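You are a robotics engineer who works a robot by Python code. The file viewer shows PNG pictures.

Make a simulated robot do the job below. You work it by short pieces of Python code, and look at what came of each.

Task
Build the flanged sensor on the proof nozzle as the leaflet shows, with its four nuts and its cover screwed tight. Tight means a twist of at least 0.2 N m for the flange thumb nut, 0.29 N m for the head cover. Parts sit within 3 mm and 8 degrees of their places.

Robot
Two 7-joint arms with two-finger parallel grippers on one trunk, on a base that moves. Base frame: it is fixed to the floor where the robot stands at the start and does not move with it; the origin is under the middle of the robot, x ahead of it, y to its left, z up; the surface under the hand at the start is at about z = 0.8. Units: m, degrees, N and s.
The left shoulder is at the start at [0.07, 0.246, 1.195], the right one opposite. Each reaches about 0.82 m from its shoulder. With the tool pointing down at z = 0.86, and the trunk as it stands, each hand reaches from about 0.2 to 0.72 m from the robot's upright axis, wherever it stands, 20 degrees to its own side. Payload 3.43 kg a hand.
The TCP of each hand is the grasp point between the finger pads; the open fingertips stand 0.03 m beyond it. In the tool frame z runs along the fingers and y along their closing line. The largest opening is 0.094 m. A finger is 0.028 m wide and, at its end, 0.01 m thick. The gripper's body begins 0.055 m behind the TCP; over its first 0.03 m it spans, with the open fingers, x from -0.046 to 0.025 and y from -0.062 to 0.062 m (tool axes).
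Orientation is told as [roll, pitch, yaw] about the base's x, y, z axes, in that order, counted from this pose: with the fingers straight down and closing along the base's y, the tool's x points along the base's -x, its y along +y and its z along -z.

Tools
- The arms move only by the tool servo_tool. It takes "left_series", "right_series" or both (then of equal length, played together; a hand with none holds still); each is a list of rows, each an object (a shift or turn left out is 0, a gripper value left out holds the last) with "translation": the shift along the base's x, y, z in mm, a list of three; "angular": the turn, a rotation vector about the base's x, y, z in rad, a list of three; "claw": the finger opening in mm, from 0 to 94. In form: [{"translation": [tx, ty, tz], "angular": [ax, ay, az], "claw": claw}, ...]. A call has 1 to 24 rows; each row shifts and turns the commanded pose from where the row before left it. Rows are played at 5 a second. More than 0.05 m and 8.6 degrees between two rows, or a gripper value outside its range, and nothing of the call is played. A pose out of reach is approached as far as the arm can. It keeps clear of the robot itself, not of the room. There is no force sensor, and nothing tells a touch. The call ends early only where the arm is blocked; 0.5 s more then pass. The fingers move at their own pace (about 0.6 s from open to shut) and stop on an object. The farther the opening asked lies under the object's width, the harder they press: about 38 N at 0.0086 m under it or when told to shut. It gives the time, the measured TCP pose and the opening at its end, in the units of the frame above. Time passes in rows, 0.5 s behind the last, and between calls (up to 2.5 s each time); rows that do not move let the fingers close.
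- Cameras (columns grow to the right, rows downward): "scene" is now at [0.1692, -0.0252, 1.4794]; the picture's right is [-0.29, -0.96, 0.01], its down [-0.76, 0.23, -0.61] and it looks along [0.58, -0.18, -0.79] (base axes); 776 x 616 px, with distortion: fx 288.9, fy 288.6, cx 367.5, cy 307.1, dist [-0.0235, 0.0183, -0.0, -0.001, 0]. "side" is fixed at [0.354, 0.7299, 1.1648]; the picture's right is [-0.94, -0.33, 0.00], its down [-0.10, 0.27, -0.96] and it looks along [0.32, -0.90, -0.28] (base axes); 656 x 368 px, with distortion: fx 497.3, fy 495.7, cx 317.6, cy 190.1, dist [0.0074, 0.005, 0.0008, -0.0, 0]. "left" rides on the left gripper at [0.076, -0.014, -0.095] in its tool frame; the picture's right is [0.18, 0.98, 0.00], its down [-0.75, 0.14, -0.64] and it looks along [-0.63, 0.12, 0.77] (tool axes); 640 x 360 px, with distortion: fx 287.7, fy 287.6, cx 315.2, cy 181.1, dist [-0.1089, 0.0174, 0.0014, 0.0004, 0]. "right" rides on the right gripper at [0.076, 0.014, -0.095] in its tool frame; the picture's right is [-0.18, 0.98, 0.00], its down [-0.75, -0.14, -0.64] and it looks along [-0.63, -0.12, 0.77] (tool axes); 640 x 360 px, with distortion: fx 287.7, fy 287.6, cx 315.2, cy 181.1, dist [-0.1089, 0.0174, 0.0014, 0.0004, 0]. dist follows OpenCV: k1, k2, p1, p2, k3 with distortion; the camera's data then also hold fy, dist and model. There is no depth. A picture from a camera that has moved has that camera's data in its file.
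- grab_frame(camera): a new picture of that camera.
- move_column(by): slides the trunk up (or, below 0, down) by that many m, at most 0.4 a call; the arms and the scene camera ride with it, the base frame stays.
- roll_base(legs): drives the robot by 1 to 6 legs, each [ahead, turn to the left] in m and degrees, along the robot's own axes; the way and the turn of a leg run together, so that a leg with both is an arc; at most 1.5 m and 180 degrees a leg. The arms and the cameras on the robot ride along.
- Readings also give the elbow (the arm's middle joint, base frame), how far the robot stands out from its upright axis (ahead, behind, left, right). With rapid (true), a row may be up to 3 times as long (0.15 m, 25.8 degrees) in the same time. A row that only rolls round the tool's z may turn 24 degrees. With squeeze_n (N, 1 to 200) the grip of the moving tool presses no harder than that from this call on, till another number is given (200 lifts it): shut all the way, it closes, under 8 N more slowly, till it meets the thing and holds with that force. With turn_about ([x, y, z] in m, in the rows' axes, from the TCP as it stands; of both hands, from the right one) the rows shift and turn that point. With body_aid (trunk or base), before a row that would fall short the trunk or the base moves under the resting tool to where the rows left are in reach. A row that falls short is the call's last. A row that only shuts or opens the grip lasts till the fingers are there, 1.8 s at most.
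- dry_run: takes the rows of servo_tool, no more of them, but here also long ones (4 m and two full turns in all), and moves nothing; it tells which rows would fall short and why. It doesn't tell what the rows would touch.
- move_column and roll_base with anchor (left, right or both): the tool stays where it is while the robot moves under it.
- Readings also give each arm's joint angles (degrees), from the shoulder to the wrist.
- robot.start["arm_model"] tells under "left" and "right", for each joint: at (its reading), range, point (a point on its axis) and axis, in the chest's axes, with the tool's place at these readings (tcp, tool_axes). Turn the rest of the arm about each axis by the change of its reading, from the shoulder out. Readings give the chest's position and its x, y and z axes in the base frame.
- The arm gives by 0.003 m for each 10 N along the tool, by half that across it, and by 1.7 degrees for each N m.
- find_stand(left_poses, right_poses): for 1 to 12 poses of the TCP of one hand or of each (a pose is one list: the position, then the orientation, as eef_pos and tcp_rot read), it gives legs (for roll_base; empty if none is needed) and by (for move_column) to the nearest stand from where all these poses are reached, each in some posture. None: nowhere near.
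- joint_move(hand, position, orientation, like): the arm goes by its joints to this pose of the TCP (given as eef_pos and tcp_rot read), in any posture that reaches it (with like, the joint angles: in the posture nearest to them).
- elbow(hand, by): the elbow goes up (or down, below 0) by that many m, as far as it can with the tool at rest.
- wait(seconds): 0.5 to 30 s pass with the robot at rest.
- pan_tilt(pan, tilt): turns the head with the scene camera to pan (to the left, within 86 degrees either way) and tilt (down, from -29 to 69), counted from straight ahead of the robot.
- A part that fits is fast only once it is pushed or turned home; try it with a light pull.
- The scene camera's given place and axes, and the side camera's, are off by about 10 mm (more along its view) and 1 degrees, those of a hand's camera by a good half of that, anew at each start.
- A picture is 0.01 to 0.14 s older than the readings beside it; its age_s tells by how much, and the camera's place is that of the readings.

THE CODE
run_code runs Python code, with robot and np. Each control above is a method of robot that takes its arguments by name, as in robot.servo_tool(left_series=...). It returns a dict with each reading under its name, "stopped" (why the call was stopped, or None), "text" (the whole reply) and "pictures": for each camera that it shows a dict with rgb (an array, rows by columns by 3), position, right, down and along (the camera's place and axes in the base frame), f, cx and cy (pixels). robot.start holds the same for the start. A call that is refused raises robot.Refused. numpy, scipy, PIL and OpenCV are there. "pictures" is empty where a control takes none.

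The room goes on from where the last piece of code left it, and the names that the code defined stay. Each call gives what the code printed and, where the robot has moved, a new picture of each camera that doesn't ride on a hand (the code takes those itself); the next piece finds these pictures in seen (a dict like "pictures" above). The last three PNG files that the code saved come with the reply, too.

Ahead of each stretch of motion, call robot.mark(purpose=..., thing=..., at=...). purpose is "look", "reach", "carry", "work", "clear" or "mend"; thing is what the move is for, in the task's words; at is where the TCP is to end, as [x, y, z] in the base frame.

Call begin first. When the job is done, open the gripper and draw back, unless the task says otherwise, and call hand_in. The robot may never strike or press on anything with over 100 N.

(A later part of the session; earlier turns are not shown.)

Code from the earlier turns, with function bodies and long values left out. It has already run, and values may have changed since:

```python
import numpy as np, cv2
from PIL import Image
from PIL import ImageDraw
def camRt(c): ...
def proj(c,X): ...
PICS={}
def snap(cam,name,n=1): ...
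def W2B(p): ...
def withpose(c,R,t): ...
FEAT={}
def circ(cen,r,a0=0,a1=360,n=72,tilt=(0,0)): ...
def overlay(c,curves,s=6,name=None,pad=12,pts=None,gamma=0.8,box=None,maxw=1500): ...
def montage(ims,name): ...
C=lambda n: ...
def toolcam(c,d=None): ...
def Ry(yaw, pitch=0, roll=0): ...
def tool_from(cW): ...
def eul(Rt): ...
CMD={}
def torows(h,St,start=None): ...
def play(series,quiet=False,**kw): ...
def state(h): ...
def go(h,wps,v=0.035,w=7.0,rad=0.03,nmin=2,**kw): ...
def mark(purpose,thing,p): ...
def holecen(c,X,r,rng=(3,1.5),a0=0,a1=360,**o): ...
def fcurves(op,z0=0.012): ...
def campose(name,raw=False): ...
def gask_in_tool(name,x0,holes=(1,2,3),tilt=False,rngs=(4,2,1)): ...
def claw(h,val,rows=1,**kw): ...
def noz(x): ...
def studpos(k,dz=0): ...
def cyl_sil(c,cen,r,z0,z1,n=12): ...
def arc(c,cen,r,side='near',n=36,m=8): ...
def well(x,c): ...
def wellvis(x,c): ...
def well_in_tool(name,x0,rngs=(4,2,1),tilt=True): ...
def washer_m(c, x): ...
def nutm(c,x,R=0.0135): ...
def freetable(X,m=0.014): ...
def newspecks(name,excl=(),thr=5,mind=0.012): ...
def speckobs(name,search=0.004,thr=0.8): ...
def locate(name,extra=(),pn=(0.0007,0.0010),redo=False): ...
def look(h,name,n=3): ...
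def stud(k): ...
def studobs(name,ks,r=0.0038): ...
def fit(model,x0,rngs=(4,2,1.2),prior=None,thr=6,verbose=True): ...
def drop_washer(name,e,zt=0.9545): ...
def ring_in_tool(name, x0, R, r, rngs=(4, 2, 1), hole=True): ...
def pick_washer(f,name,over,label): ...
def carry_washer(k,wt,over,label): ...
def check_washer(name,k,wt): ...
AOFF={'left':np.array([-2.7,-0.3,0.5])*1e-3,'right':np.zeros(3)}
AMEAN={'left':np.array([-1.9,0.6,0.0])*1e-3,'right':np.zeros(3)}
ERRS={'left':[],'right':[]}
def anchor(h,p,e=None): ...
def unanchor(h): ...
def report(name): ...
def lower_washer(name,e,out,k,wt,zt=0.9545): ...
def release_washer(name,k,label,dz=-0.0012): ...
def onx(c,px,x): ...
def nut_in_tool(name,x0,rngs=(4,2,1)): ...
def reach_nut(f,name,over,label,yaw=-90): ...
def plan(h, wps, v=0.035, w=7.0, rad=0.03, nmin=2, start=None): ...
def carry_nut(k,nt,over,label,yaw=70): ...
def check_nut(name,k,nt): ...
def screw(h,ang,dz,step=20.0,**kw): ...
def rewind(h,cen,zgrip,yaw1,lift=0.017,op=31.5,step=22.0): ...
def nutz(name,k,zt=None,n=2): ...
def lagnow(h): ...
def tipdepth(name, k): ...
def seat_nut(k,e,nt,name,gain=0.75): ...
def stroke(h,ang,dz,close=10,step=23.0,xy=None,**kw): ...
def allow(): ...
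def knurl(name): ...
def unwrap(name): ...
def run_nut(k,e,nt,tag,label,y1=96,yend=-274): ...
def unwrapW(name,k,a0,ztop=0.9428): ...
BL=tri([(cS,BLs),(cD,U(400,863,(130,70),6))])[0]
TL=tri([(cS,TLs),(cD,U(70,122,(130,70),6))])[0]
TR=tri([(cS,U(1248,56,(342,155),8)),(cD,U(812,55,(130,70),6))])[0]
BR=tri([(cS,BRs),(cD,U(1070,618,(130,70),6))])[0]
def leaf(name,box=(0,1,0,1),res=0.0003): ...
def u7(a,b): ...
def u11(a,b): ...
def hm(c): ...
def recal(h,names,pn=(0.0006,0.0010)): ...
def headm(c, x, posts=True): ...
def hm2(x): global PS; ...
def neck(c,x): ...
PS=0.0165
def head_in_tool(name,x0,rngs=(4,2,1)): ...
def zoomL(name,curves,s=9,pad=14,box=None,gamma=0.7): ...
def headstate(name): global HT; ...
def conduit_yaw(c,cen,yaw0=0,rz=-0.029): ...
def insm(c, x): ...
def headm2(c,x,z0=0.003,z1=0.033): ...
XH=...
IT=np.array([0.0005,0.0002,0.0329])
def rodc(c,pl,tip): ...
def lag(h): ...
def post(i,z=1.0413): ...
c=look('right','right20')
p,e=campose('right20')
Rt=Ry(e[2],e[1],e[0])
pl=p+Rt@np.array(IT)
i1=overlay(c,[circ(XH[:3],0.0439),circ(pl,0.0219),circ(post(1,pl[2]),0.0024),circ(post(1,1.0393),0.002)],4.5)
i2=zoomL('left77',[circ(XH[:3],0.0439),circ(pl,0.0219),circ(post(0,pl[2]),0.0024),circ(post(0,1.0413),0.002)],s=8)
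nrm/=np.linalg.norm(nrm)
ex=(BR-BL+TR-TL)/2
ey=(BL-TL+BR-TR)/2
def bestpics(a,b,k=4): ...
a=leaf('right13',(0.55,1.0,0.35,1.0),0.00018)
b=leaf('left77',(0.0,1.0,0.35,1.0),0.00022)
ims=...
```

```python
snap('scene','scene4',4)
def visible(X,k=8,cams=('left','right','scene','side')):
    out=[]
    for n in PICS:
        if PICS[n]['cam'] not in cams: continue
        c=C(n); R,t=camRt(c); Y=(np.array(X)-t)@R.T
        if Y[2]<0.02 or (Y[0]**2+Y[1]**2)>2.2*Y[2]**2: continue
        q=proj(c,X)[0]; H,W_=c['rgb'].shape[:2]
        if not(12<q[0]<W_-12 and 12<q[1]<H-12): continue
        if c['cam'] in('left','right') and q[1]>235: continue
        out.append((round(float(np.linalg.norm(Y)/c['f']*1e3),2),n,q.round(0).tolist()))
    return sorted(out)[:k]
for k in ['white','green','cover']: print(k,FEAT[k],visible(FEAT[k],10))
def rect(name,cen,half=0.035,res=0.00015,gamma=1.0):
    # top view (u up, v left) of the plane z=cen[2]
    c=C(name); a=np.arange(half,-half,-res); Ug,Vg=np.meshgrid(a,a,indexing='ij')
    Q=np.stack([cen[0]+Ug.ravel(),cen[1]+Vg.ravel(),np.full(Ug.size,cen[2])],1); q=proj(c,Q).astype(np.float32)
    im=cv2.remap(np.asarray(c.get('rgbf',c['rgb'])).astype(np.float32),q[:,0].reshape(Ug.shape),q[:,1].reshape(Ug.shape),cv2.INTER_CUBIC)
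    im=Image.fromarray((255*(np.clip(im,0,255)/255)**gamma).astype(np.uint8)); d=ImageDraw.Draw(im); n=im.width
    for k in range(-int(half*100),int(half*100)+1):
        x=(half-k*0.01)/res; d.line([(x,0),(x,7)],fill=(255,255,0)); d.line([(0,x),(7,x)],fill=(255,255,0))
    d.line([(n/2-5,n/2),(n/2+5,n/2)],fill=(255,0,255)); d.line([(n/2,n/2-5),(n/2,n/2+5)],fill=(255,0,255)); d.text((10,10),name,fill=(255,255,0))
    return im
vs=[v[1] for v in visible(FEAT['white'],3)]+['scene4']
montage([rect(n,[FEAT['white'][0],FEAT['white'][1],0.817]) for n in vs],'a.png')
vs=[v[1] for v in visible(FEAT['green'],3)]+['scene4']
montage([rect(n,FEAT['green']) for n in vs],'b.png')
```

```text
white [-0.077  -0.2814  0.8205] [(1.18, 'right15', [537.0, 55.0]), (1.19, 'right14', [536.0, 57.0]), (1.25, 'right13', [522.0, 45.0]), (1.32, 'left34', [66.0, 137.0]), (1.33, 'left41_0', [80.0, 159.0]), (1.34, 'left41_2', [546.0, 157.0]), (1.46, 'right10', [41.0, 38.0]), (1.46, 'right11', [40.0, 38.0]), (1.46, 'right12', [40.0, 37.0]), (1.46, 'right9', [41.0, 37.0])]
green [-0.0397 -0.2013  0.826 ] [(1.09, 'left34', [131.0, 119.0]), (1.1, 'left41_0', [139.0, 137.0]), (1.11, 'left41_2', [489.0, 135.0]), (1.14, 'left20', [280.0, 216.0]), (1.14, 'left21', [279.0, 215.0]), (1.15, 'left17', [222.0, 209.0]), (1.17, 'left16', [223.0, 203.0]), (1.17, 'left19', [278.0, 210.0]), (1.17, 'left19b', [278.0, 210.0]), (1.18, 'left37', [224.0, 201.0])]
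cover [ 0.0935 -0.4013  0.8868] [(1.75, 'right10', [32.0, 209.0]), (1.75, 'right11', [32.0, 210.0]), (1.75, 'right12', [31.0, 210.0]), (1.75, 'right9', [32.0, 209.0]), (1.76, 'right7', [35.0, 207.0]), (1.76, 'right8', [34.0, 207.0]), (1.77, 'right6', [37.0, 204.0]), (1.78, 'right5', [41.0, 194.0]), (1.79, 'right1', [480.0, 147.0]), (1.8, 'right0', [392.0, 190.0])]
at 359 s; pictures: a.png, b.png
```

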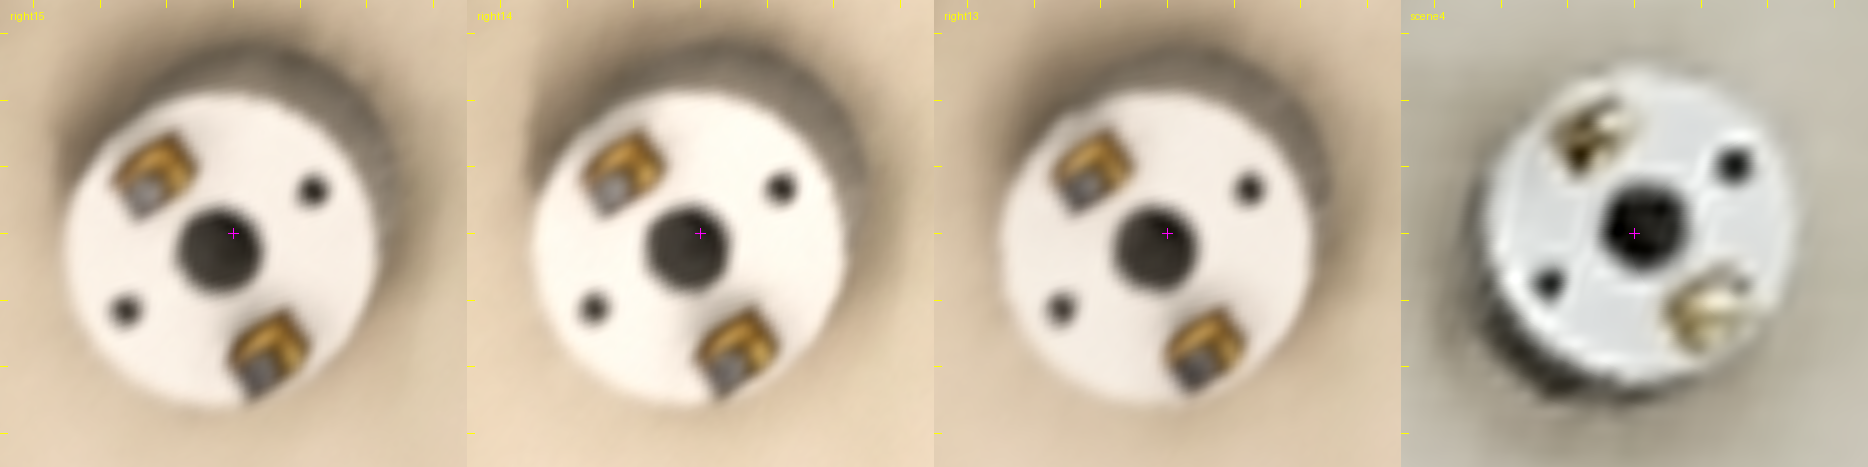

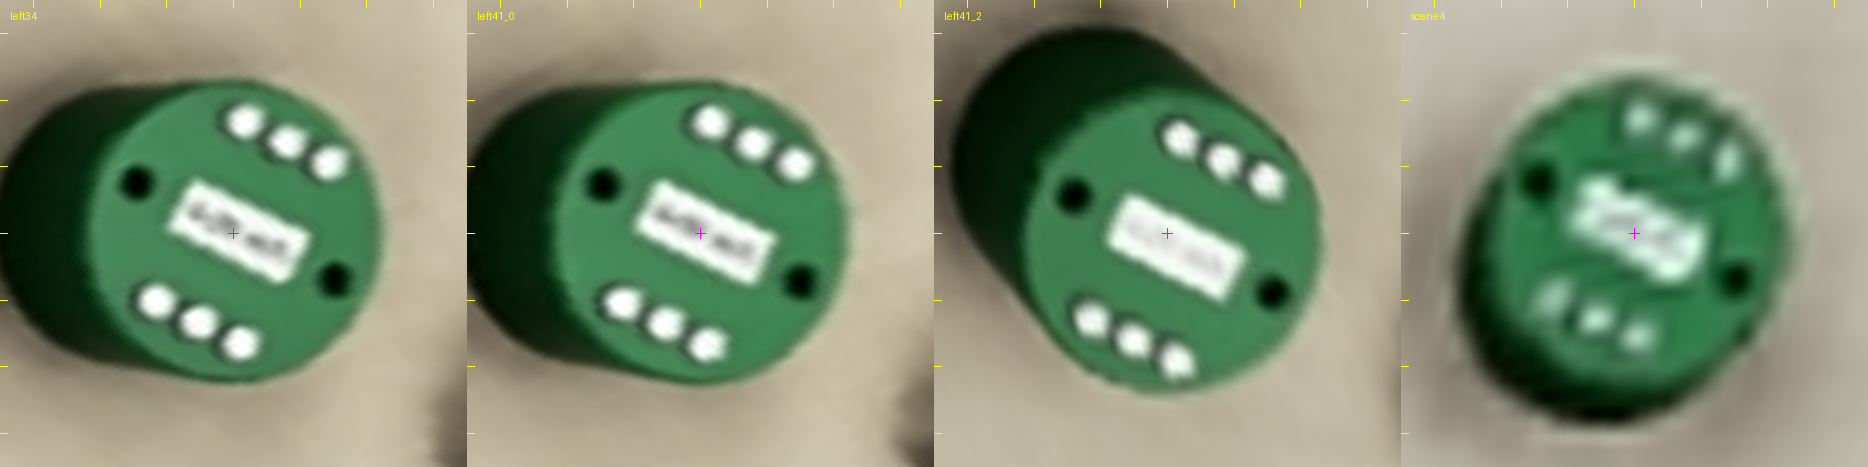

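```python
def holes(x,ps=None):
    ps=PS if ps is None else ps
    d=np.array([-np.sin(x[3]),np.cos(x[3]),0])*ps; return np.array(x[:3])+d,np.array(x[:3])-d
def blkm(c,x,cen=True,bot=None):  # u,v,ztop,yaw,R,rc,rh
    a,b=holes(x); o=[(c,circ(x[:3],x[4],n=60),{}),(c,circ(a,x[6],n=16),dict(pol=1)),(c,circ(b,x[6],n=16),dict(pol=1))]
    if cen: o.append((c,circ(x[:3],x[5],n=30),dict(pol=1)))
    return o
names=['right15','right14','right13','left34','left41_0','left41_2','right10']
for n in names: print(n,locate(n))
cs=[C(n) for n in names]
XB=fit(lambda x:sum([blkm(c,x) for c in cs],[]),[-0.0775,-0.2815,0.8195,np.radians(32.7),0.023,0.0062,0.0023],rngs=(3,2,1.2))
print(XB,np.degrees(XB[3]))
ims=[overlay(c,[m[1] for m in blkm(c,XB)]+[circ([XB[0],XB[1],0.8066],XB[4])],6.5,pad=5) for c in cs[::2]+[cs[3]]]
montage(ims,'a.png')
names=['left34','left41_0','left41_2','left20','left17','right10']+[v[1] for v in visible(FEAT['green'],2,cams=('right',))]
for n in names: print(n,locate(n))
cs=[C(n) for n in names]
XG=fit(lambda x:sum([blkm(c,x,False) for c in cs],[]),[-0.0397,-0.2013,0.826,np.radians(-26),0.022,0.0062,0.0023],rngs=(3,2,1.2),prior=[1,1,1,1,1,0.001,1])
print(XG,np.degrees(XG[3]))
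ims=[overlay(c,[m[1] for m in blkm(c,XG,False)]+[circ([XG[0],XG[1],0.8066],XG[4])],6.5,pad=5) for c in cs[::2]+[cs[-1]]]
montage(ims,'b.png')
```

```text
right15 (11, np.float64(0.1842120499352491))
right14 (10, np.float64(0.17199296073524614))
right13 (11, np.float64(0.09592263992003208))
left34 (23, np.float64(0.11898248413251829))
left41_0 (20, np.float64(0.11037611083169724))
left41_2 (4, np.float64(0.31356809389397716))
right10 (14, np.float64(0.11464126115990664))
fit n [58, 16, 16, 30, 56, 16, 16, 30, 56, 16, 16, 30, 57, 16, 16, 30, 57, 16, 16, 30, 43, 13, 13, 20, 60, 16, 16, 30] med|r| 0.16
[-0.0768 -0.2808  0.8206  0.5667  0.023   0.0062  0.0021] 32.47173018947081
left34 (23, np.float64(0.11898248422991875))
left41_0 (20, np.float64(0.11037611083169724))
left41_2 (4, np.float64(0.3135670934449716))
left20 (18, np.float64(0.13785632198089243))
left17 (15, np.float64(0.20068811978482123))
right10 (14, np.float64(0.11464126115990664))
right14 (10, np.float64(0.17199296073524614))
right15 (11, np.float64(0.1842120499352491))
fit n [58, 16, 16, 58, 16, 16, 40, 7, 7, 0, 0, 0, 42, 16, 16, 56, 16, 16, 58, 15, 16, 58, 15, 16] med|r| 0.30
[-0.0395 -0.2013  0.8263 -0.4564  0.0225  0.0062  0.0023] -26.151711082530426
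at 359 s; pictures: b.png
```

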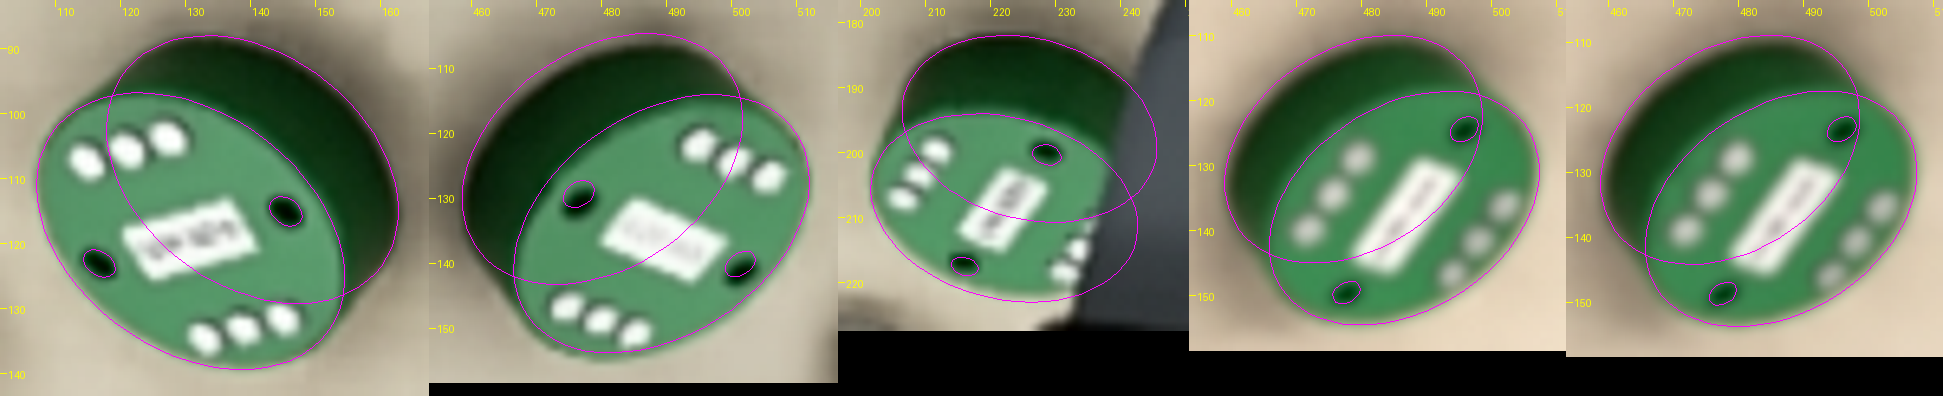

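```python
def dry(h,St):
    idx=np.unique(np.linspace(0,len(St)-1,min(len(St),22)).round().astype(int))
    r=robot.dry_run(**{h+'_series':torows(h,St[idx])}); print(r['text'][:600])
print(AOFF, AMEAN, W2B(XB[:3]))
s0=dict(CMD['right']); 
St=plan('right',[dict(p=[0.0045,-0.0064,1.10],claw=24,rad=0.012),dict(p=[-0.025,-0.11,1.085],yaw=100,claw=45,rad=0.06),dict(p=[XB[0],XB[1],0.92],yaw=122.5,claw=60,rad=0.04),dict(p=[XB[0],XB[1],0.868])],v=0.04)
dry('right',St)
print([ (n,(e*1e3).round(1)) for n,e in ERRS['right']])
```

```text
{'left': array([-0.0016,  0.0004,  0.0002]), 'right': array([-0.0014, -0.0011,  0.002 ])} {'left': array([-0.0016,  0.0004,  0.0002]), 'right': array([-0.0034,  0.0001,  0.0016])} [ 0.4931 -0.3796  0.8206]
every row is in reach
[('right2', array([-2.9,  1.1, -0.3])), ('right3', array([-3.6,  0.9,  1.9])), ('right5', array([-4.1, -1.1,  2.2])), ('right6', array([-3.4, -0. ,  3. ])), ('right7', array([-4.3, -0.5,  4.4])), ('right8', array([-4. ,  0.2,  8.9])), ('right9', array([-3.8, -0.3,  9.8])), ('right10', array([-3.9, -0.4, 13.8])), ('right11', array([-4.1, -0.4, 17. ])), ('right12', array([-2.9, -0.5, -1.9])), ('right13', array([-3.4,  0.5,  0.4])), ('right14', array([-2.4, -1. ,  1.2])), ('right15', array([-2.2, -0.1,  1.1])), ('right16', array([-1.4, -1.1,  2. ])), ('right17', array([-1.8, -1.2,  1.9])), ('right18', array([-2.4, -1.2,  1.5])), ('right19', array([-2.5, -0.7,  1.3])), ('right20', array([-3. , -1.6,  3.4]))]
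at 359 s; pictures: scene, side
```

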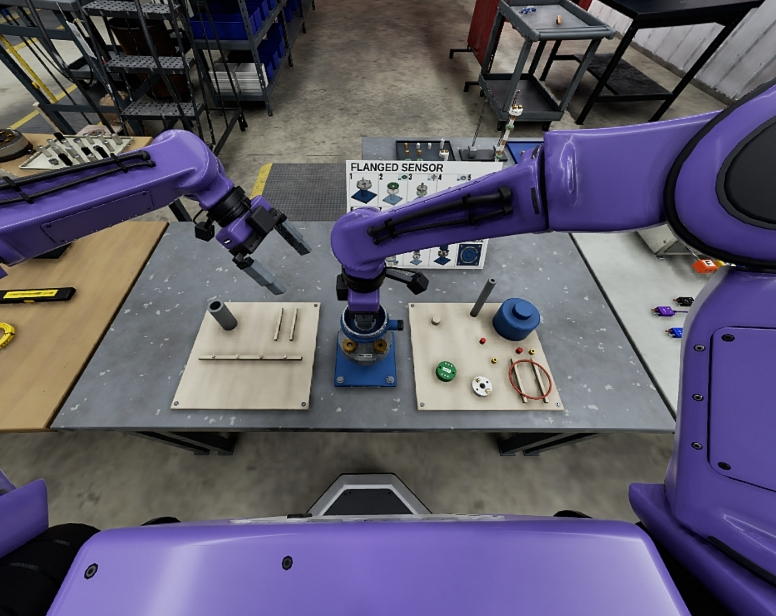

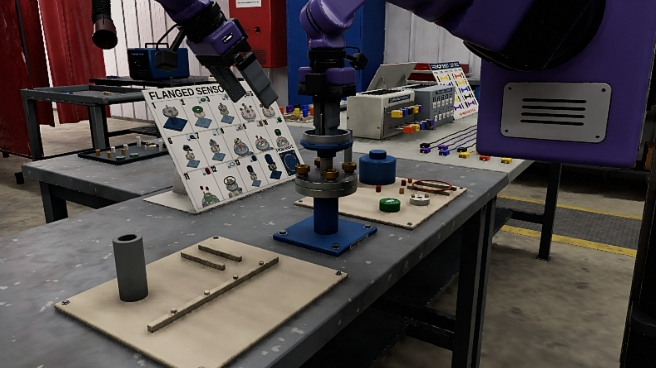

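```python
mark('clear','measuring insert',[0.0045,-0.0064,1.09])
claw('right',22,rows=1,quiet=True)
go('right',[dict(p=[0.0045,-0.0064,1.088],claw=26)],v=0.03,quiet=True)
look('right','right21'); 
unanchor('right')
mark('reach','terminal block',[XB[0],XB[1],0.840])
go('right',[dict(p=[-0.022,-0.11,1.085],yaw=100,claw=45,rad=0.06),dict(p=[XB[0],XB[1],0.92],yaw=122.5,claw=60,rad=0.04),dict(p=[XB[0],XB[1],0.866],v=0.025)],v=0.042)
c=look('right','right22'); look('left','left78')
x=fit(lambda x:blkm(c,[x[0],x[1],XB[2],x[2],x[3],x[4],x[5]]),XB[[0,1,3,4,5,6]],rngs=(4,2,1.2)); print(x,np.degrees(x[2]))
Image.fromarray(c['rgb']).resize((1600,900),Image.BICUBIC).save('a.png')
c2=C('right21'); i1=overlay(c2,[circ(XH[:3],0.0439),circ([XH[0],XH[1],0.986],0.0219),circ([XH[0],XH[1],0.984],0.0399),circ([XH[0],XH[1],1.0076],0.0055)],5)
i2=zoomL('left78',[circ(XH[:3],0.0439),circ([XH[0],XH[1],0.986],0.0219),circ([XH[0],XH[1],0.984],0.0399),circ([XH[0],XH[1],1.0076],0.0055),circ(post(0),0.002),circ(post(1),0.002)],s=8)
montage([i1,i2],'b.png')
```

```text
located (30, np.float64(0.18487040083386708)) right21 pose [ 0.0027 -0.0059  1.0875] [-0.16  0.05 88.6 ] | pose-cmd [-1.8  0.5 -0.5] abs [-3.2 -0.6  1.5]
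right t=364.3 cmd [-0.0768 -0.2808  0.866 ] [  0.    0.  122.5] | meas-cmd [-0.3  0.1 -0.9] [-0.1 -0.4 -0.2] open 0.06 j [132.7, 48.7, 14.3, 128.8, -80.5, -48.3, -46.2]
located (4, np.float64(0.1996923000848994)) right22 pose [-0.0756 -0.281   0.8662] [ -0.15  -0.28 122.4 ] | pose-cmd [ 1.2 -0.1  0.2] abs [-2.2 -0.   1.8]
located (25, np.float64(0.1355700504701981)) left78 pose [0.0672 0.141  1.0988] [  -0.3   -35.21 -109.24] | pose-cmd [ 0.2  1.4 -1.2] abs [-1.4  1.8 -1. ]
fit n [55, 16, 16, 30] med|r| 0.17
[-0.076  -0.2802  0.5628  0.0228  0.0064  0.0022] 32.245044580302014
at 364 s; pictures: scene, side, a.png, b.png
```

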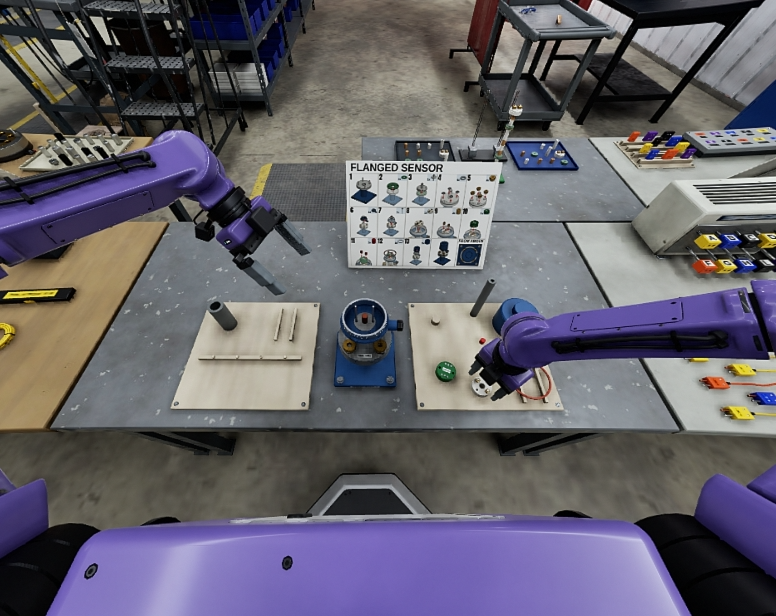

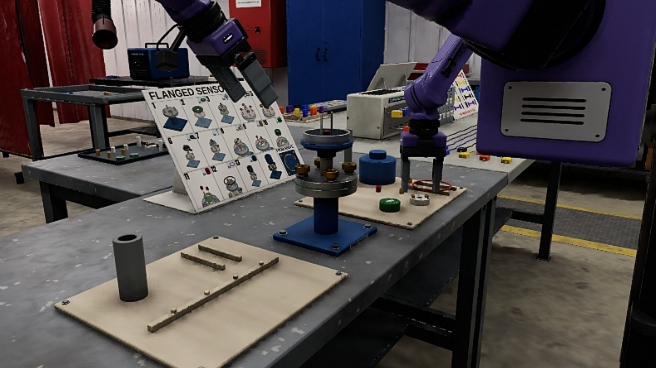

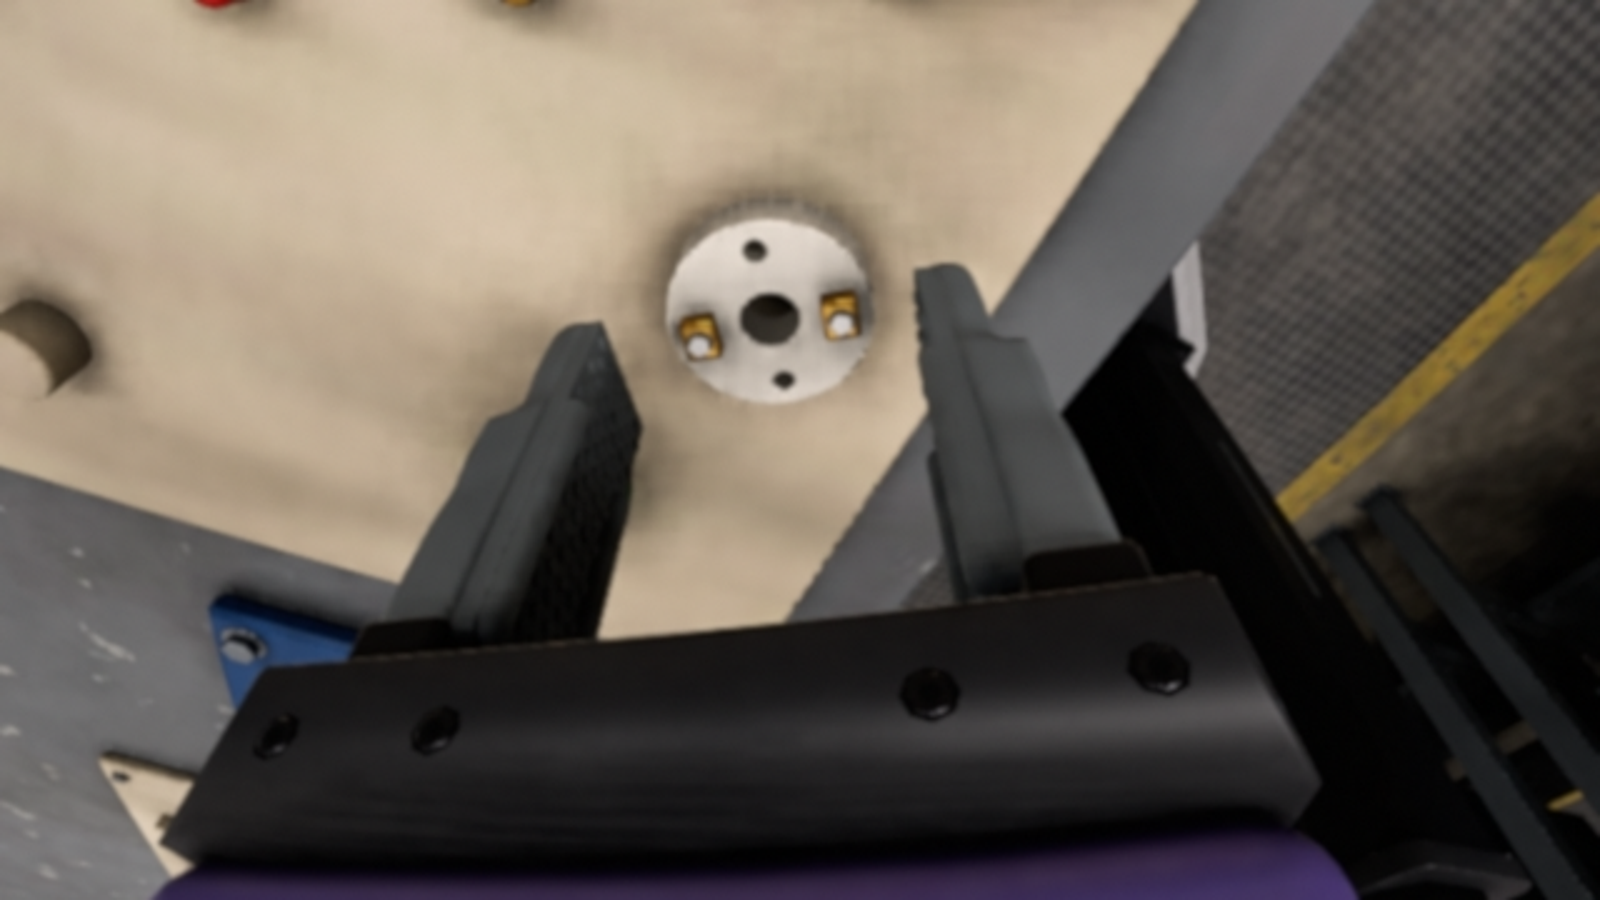

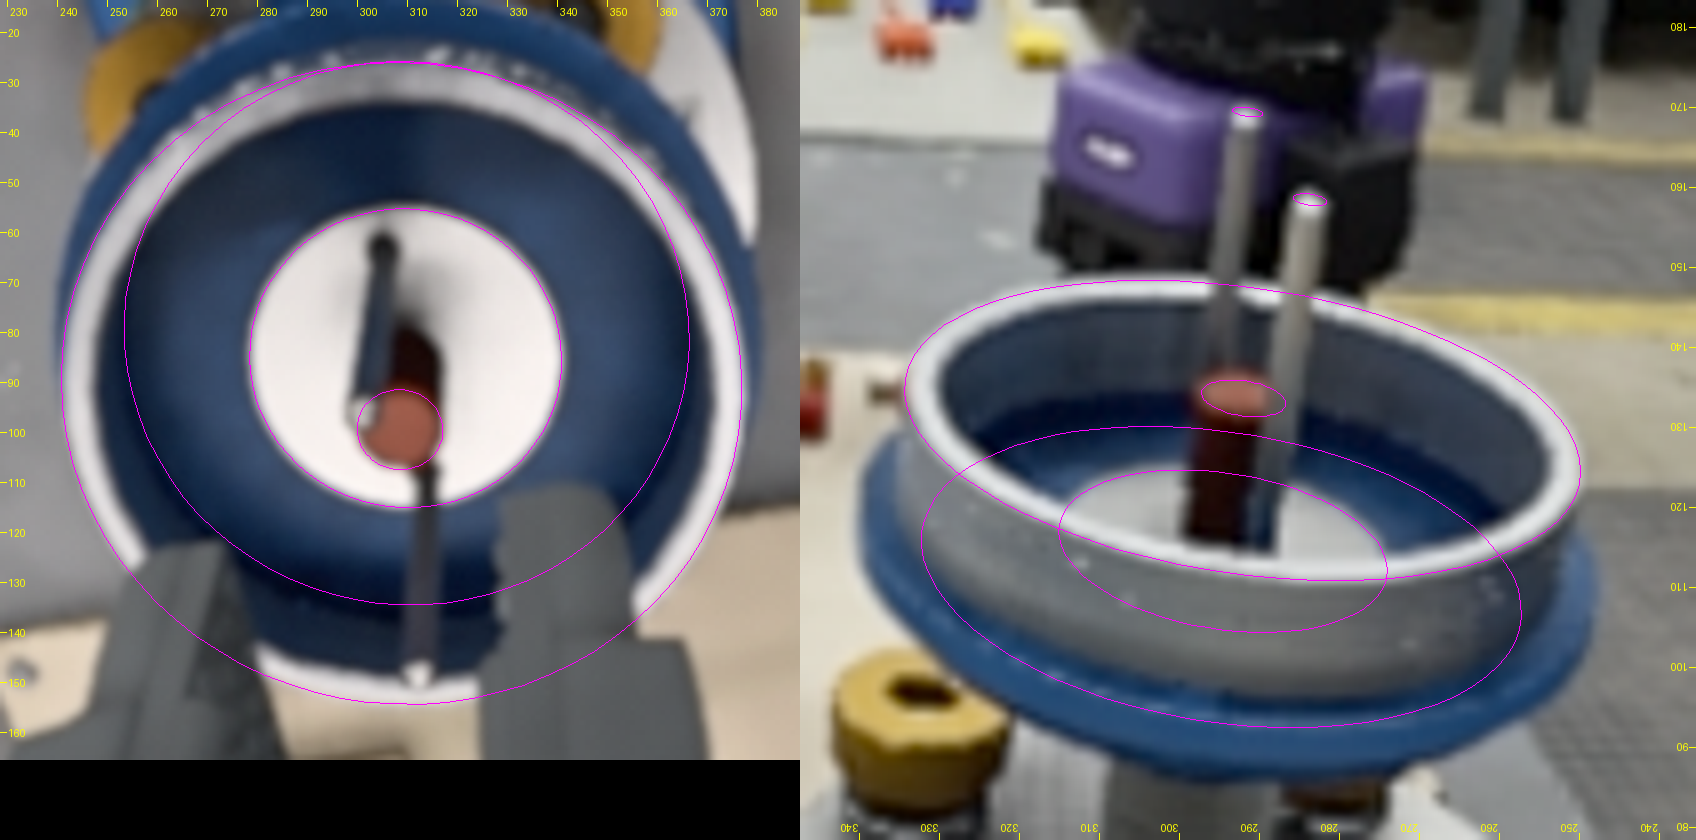

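```python
p,e=campose('right22'); anchor('right',p,e)
go('right',[dict(p=[-0.076,-0.2802,0.8405],e=[0,0,122.3],claw=54)],v=0.015)
claw('right',0,squeeze_n=22)
c=look('right','right23')
def in_tool(name,x0,model,free,rngs=(4,2,1.2),prior=None):
    # fit a model that is given in W for a level tool at the origin with yaw 90
    tc=toolcam(PICS[name]); Rc,t=camRt(tc); Rt=Ry(90); cw=withpose(tc,Rc@Rt.T,Rt@t)
    x0=np.array(x0,float)
    def full(y): x=x0.copy(); x[free]=y; return x
    y=fit(lambda y:model(cw,full(y)),x0[free],rngs=rngs,prior=prior); return full(y),cw
def blkm2(c,x):
    a,b=holes(x); return [(c,circ(x[:3],x[4],-140,-40,n=30),{}),(c,circ(x[:3],x[4],50,130,n=24),{}),(c,circ(a,x[6],n=16),dict(pol=1)),(c,circ(b,x[6],n=16),dict(pol=1)),(c,circ(x[:3],x[5],n=30),dict(pol=1))]
xb,cw=in_tool('right23',[0,0,-0.020,0,0.0228,0.0064,0.0022],blkm2,[0,1,2,3,5,6]); print(xb,np.degrees(xb[3]))
overlay(cw,[m[1] for m in blkm2(cw,xb)],8,'a.png',pad=30)
```

```text
right t=365.5 cmd [-0.076  -0.2802  0.8405] [  0.    0.  122.3] | meas-cmd [ 0.2  0.9 -0.9] [-0.1 -0.2  0.1] open 0.0546 j [126.8, 46.0, 15.4, 126.0, -84.7, -44.6, -44.0]
right t=366.6 cmd [-0.076  -0.2802  0.8405] [  0.    0.  122.3] | meas-cmd [ 0.2  0.7 -0.7] [-0.2 -0.1  0.1] open 0.0445 j [126.9, 46.0, 15.3, 126.1, -85.0, -44.5, -43.9]
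located (1, np.float64(0.07683844775944856)) right23 pose [-0.075  -0.2795  0.8414] [ -0.06  -0.08 122.36] | pose-cmd [1.  0.7 0.9] abs [-1.2  0.7  2.8]
fit n [30, 22, 16, 16, 30] med|r| 0.15
[-0.0001  0.0004 -0.0201 -0.0095  0.0228  0.0066  0.0023] -0.5426664491795424
at 367 s; pictures: scene, side, a.png
```

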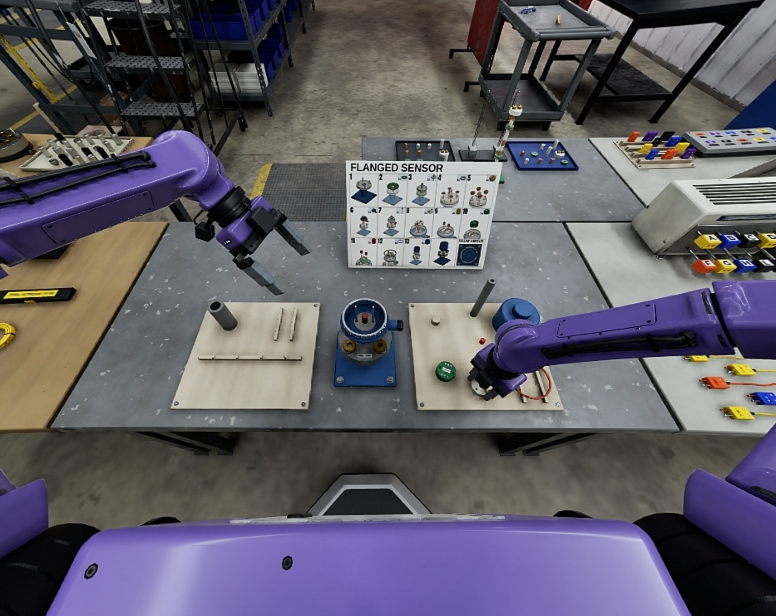

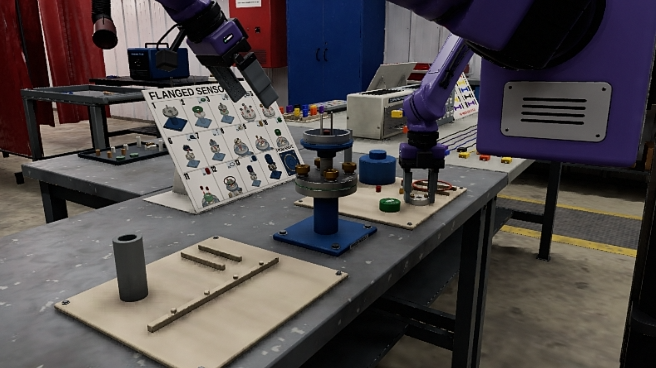

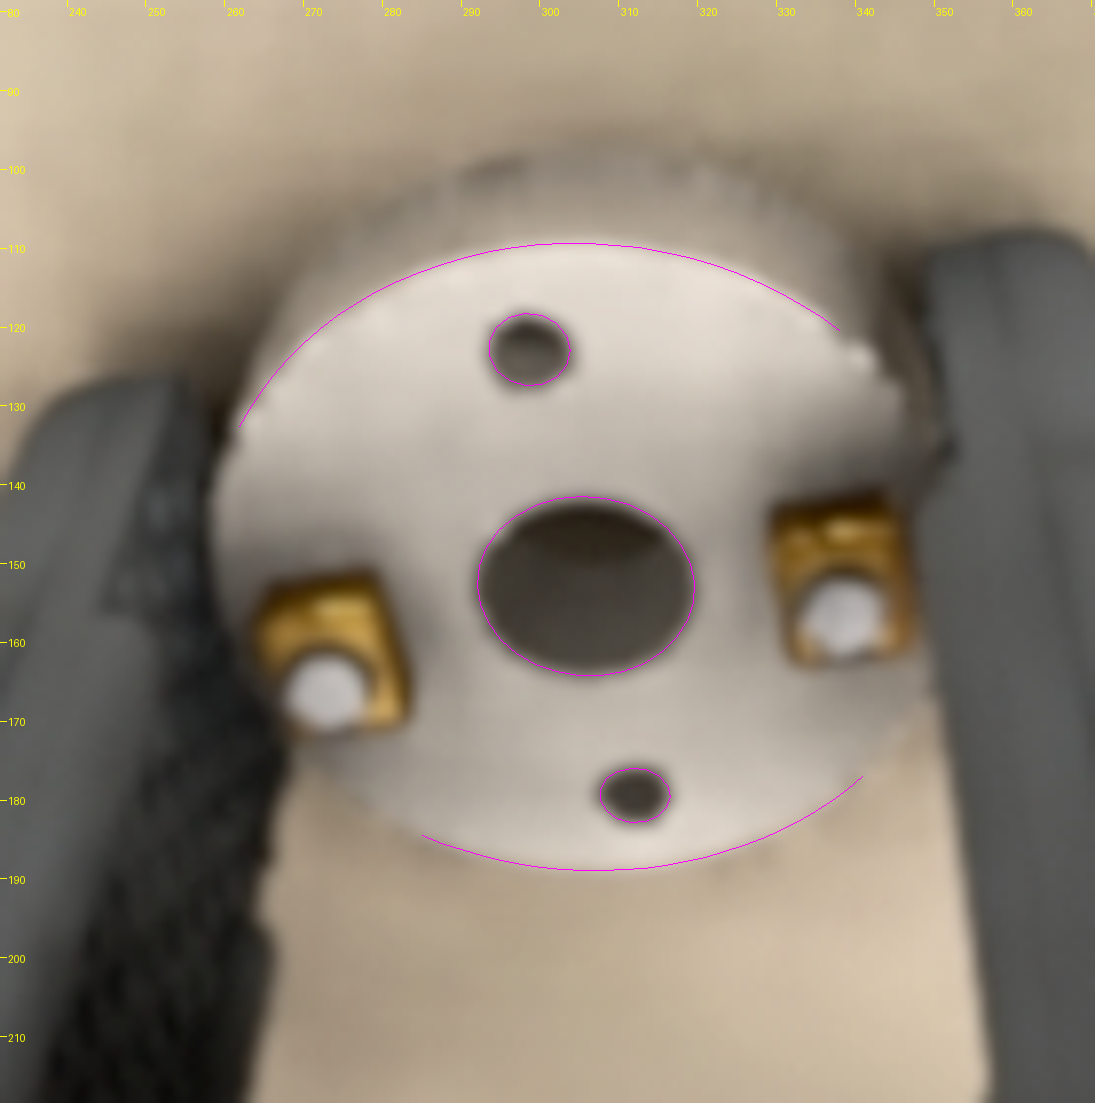

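```python
def setoff(h,off):
    off=np.array(off,float); CMD[h]['p']=CMD[h]['p']+off-AOFF[h]; AOFF[h]=off.copy()
OFFH=np.array([-0.0026,-0.0008,0.0015])
setoff('right',OFFH)
p0=CMD['right']['p'].copy()
tg=np.array([XH[0]+0.0001,XH[1]-0.0004,1.081])
mark('carry','terminal block',[tg[0],tg[1],1.020])
go('right',[dict(p=p0+[0,0,0.08],rad=0.05,v=0.03),dict(p=[-0.03,-0.14,1.10],yaw=100,rad=0.08),dict(p=[tg[0],tg[1],1.104],yaw=88.6,rad=0.015),dict(p=tg,v=0.012)],v=0.04)
c=look('right','right24'); cl=look('left','left79')
xb,cw=in_tool('right24',xb,blkm2,[0,1,2,3,5,6]); print('in tool',xb,np.degrees(xb[3]))
def held(name,x):
    p,e=campose(name); Rt=Ry(e[2],e[1],e[0])@Ry(90).T; y=np.array(x,float); y[:3]=p+Rt@x[:3]; y[3]=x[3]+np.radians(e[2]-90); return y
y=held('right24',xb); print('block',y,np.degrees(y[3]))
xh=fit(lambda x:[(c,circ(x[:3],0.0439,-170,-10),dict(pol=-1)),(c,circ(x[:3],0.0399,-170,-10),dict(pol=1))],XH[:3],rngs=(3,1.5),prior=[1,1,0.0002]); print('rim',xh)
i1=overlay(c,[circ(XH[:3],0.0439)]+[m[1] for m in blkm2(c,y)]+cyl_sil(c,post(1),0.002,0.99,1.04)+cyl_sil(c,post(0),0.002,0.99,1.04),6)
i2=zoomL('left79',[circ(XH[:3],0.0439),circ(y[:3],0.0228),circ(y[:3]-[0,0,0.014],0.0228),circ(holes(y)[0],0.0023),circ(post(0),0.002)],s=8)
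montage([i1,i2],'a.png')
```

```text
right t=370.2 cmd [ 0.0034 -0.0069  1.081 ] [ 0.   0.  88.6] | meas-cmd [-1.1  0.4  0.4] [-0.3  0.  -0.2] open 0.0445 j [145.1, 2.8, 45.7, 99.0, -12.6, -69.8, -13.2]
located (22, np.float64(0.1552938624496459)) right24 pose [ 0.002  -0.0075  1.0819] [-0.24  0.09 88.52] | pose-cmd [-1.4 -0.6  0.9] abs [-4.  -1.4  2.4]
located (26, np.float64(0.15698029608754427)) left79 pose [0.0672 0.1414 1.0986] [  -0.3   -35.24 -109.23] | pose-cmd [ 0.2  1.8 -1.4] abs [-1.4  2.2 -1.2]
fit n [24, 24, 16, 16, 30] med|r| 0.20
in tool [ 0.0003  0.0023 -0.0225 -0.0036  0.0228  0.0067  0.0024] -0.2050170522093932
block [ 0.0024 -0.0053  1.0594 -0.0293  0.0228  0.0067  0.0024] -1.6808062114791023
fit n [60, 72] med|r| 0.33
rim [ 0.0031 -0.006   1.0058]
at 370 s; pictures: scene, side, a.png
```

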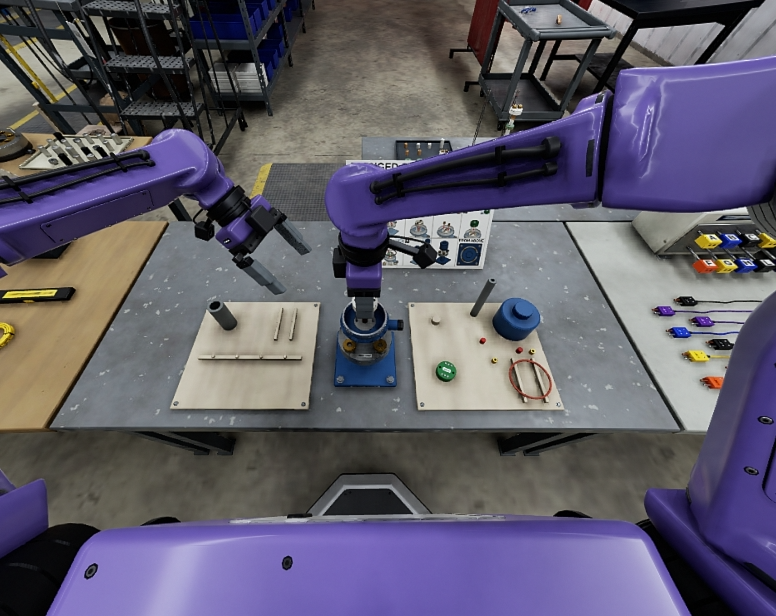

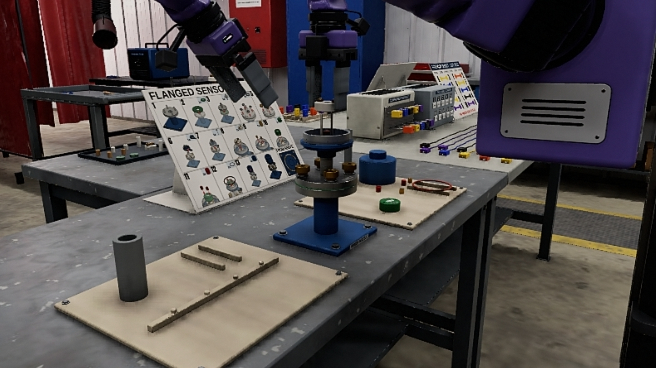

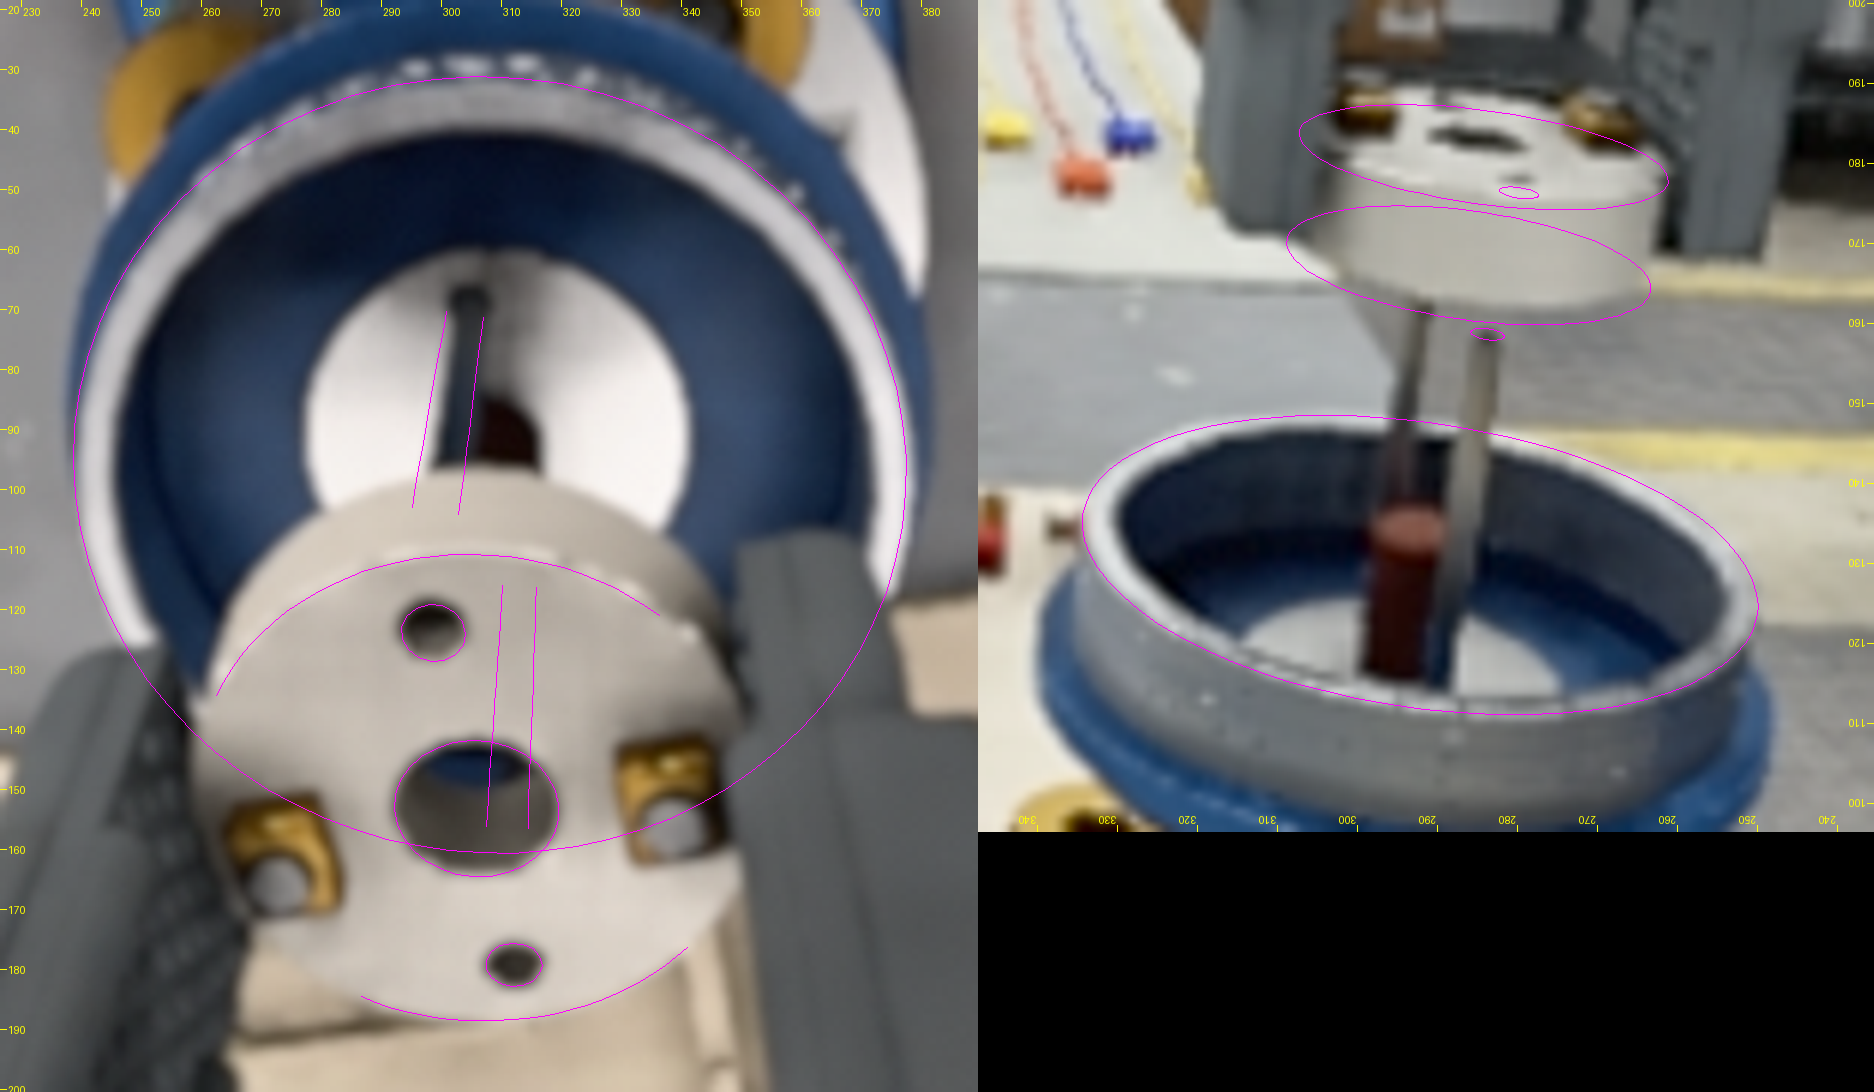

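```python
xb=np.array([-0.0001,0.0004,-0.0201,np.radians(-0.45),0.0228,0.0066,0.0023])
go('right',[dict(d=[0.0009,0.0007,-0.0045])],v=0.004)
c=look('right','right25'); cl=look('left','left80')
y=held('right25',xb); print('block',y,np.degrees(y[3]))
def headfit(c,z0=0.99,z1=1.02):
    xh=fit(lambda x:[(c,circ([x[0],x[1],XH[2]],0.0439,-170,-10),dict(pol=-1)),(c,circ([x[0],x[1],XH[2]],0.0399,-170,-10),dict(pol=1))],XH[:2],rngs=(3,1.5),verbose=False); return xh
xh=headfit(c); print('rim',xh)
xp=fit(lambda x:[(c,k,{}) for k in cyl_sil(c,[x[0],post(1)[1]],x[1],0.995,1.025)],[post(1)[0],0.002],rngs=(2,1)); print('post1 u',xp,'hole1',holes(y)[1])
xq=fit(lambda x:[(cl,k,{}) for k in cyl_sil(cl,[x[0],post(0)[1]],x[1],1.022,1.038)],[post(0)[0],0.002],rngs=(2,1)); print('post0 u',xq,'hole0',holes(y)[0])
i1=overlay(c,[circ(XH[:3],0.0439)]+[m[1] for m in blkm2(c,y)]+cyl_sil(c,post(1),0.002,0.99,1.04)+cyl_sil(c,post(0),0.002,0.99,1.04),6)
i2=zoomL('left80',[circ(XH[:3],0.0439),circ(y[:3],0.0228),circ(y[:3]-[0,0,0.014],0.0228),circ(holes(y)[0],0.0023),circ(post(0),0.002)],s=8)
montage([i1,i2],'a.png')
```

```text
right t=371.2 cmd [ 0.0043 -0.0062  1.0765] [ 0.   0.  88.6] | meas-cmd [-0.8  0.3  1.7] [-0.2  0.1 -0.1] open 0.0445 j [144.6, 2.4, 45.5, 98.6, -12.8, -69.5, -13.3]
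located (21, np.float64(0.16855426736347262)) right25 pose [ 0.0037 -0.0067  1.0776] [-0.22  0.13 88.55] | pose-cmd [-0.6 -0.5  1.1] abs [-3.2 -1.3  2.6]
located (27, np.float64(0.16600323011648443)) left80 pose [0.0672 0.1415 1.0987] [  -0.3   -35.24 -109.23] | pose-cmd [ 0.2  1.9 -1.3] abs [-1.4  2.3 -1.1]
block [ 0.0037 -0.0064  1.0575 -0.0331  0.0228  0.0066  0.0023] -1.8971874204469656
rim [ 0.0033 -0.0063]
fit n [12, 8] med|r| 0.13
post1 u [0.0021 0.002 ] hole1 [ 0.0032 -0.0229  1.0575]
fit n [12, 11] med|r| 0.16
post0 u [0.0037 0.002 ] hole0 [0.0043 0.0101 1.0575]
at 371 s; pictures: scene, side, a.png
```

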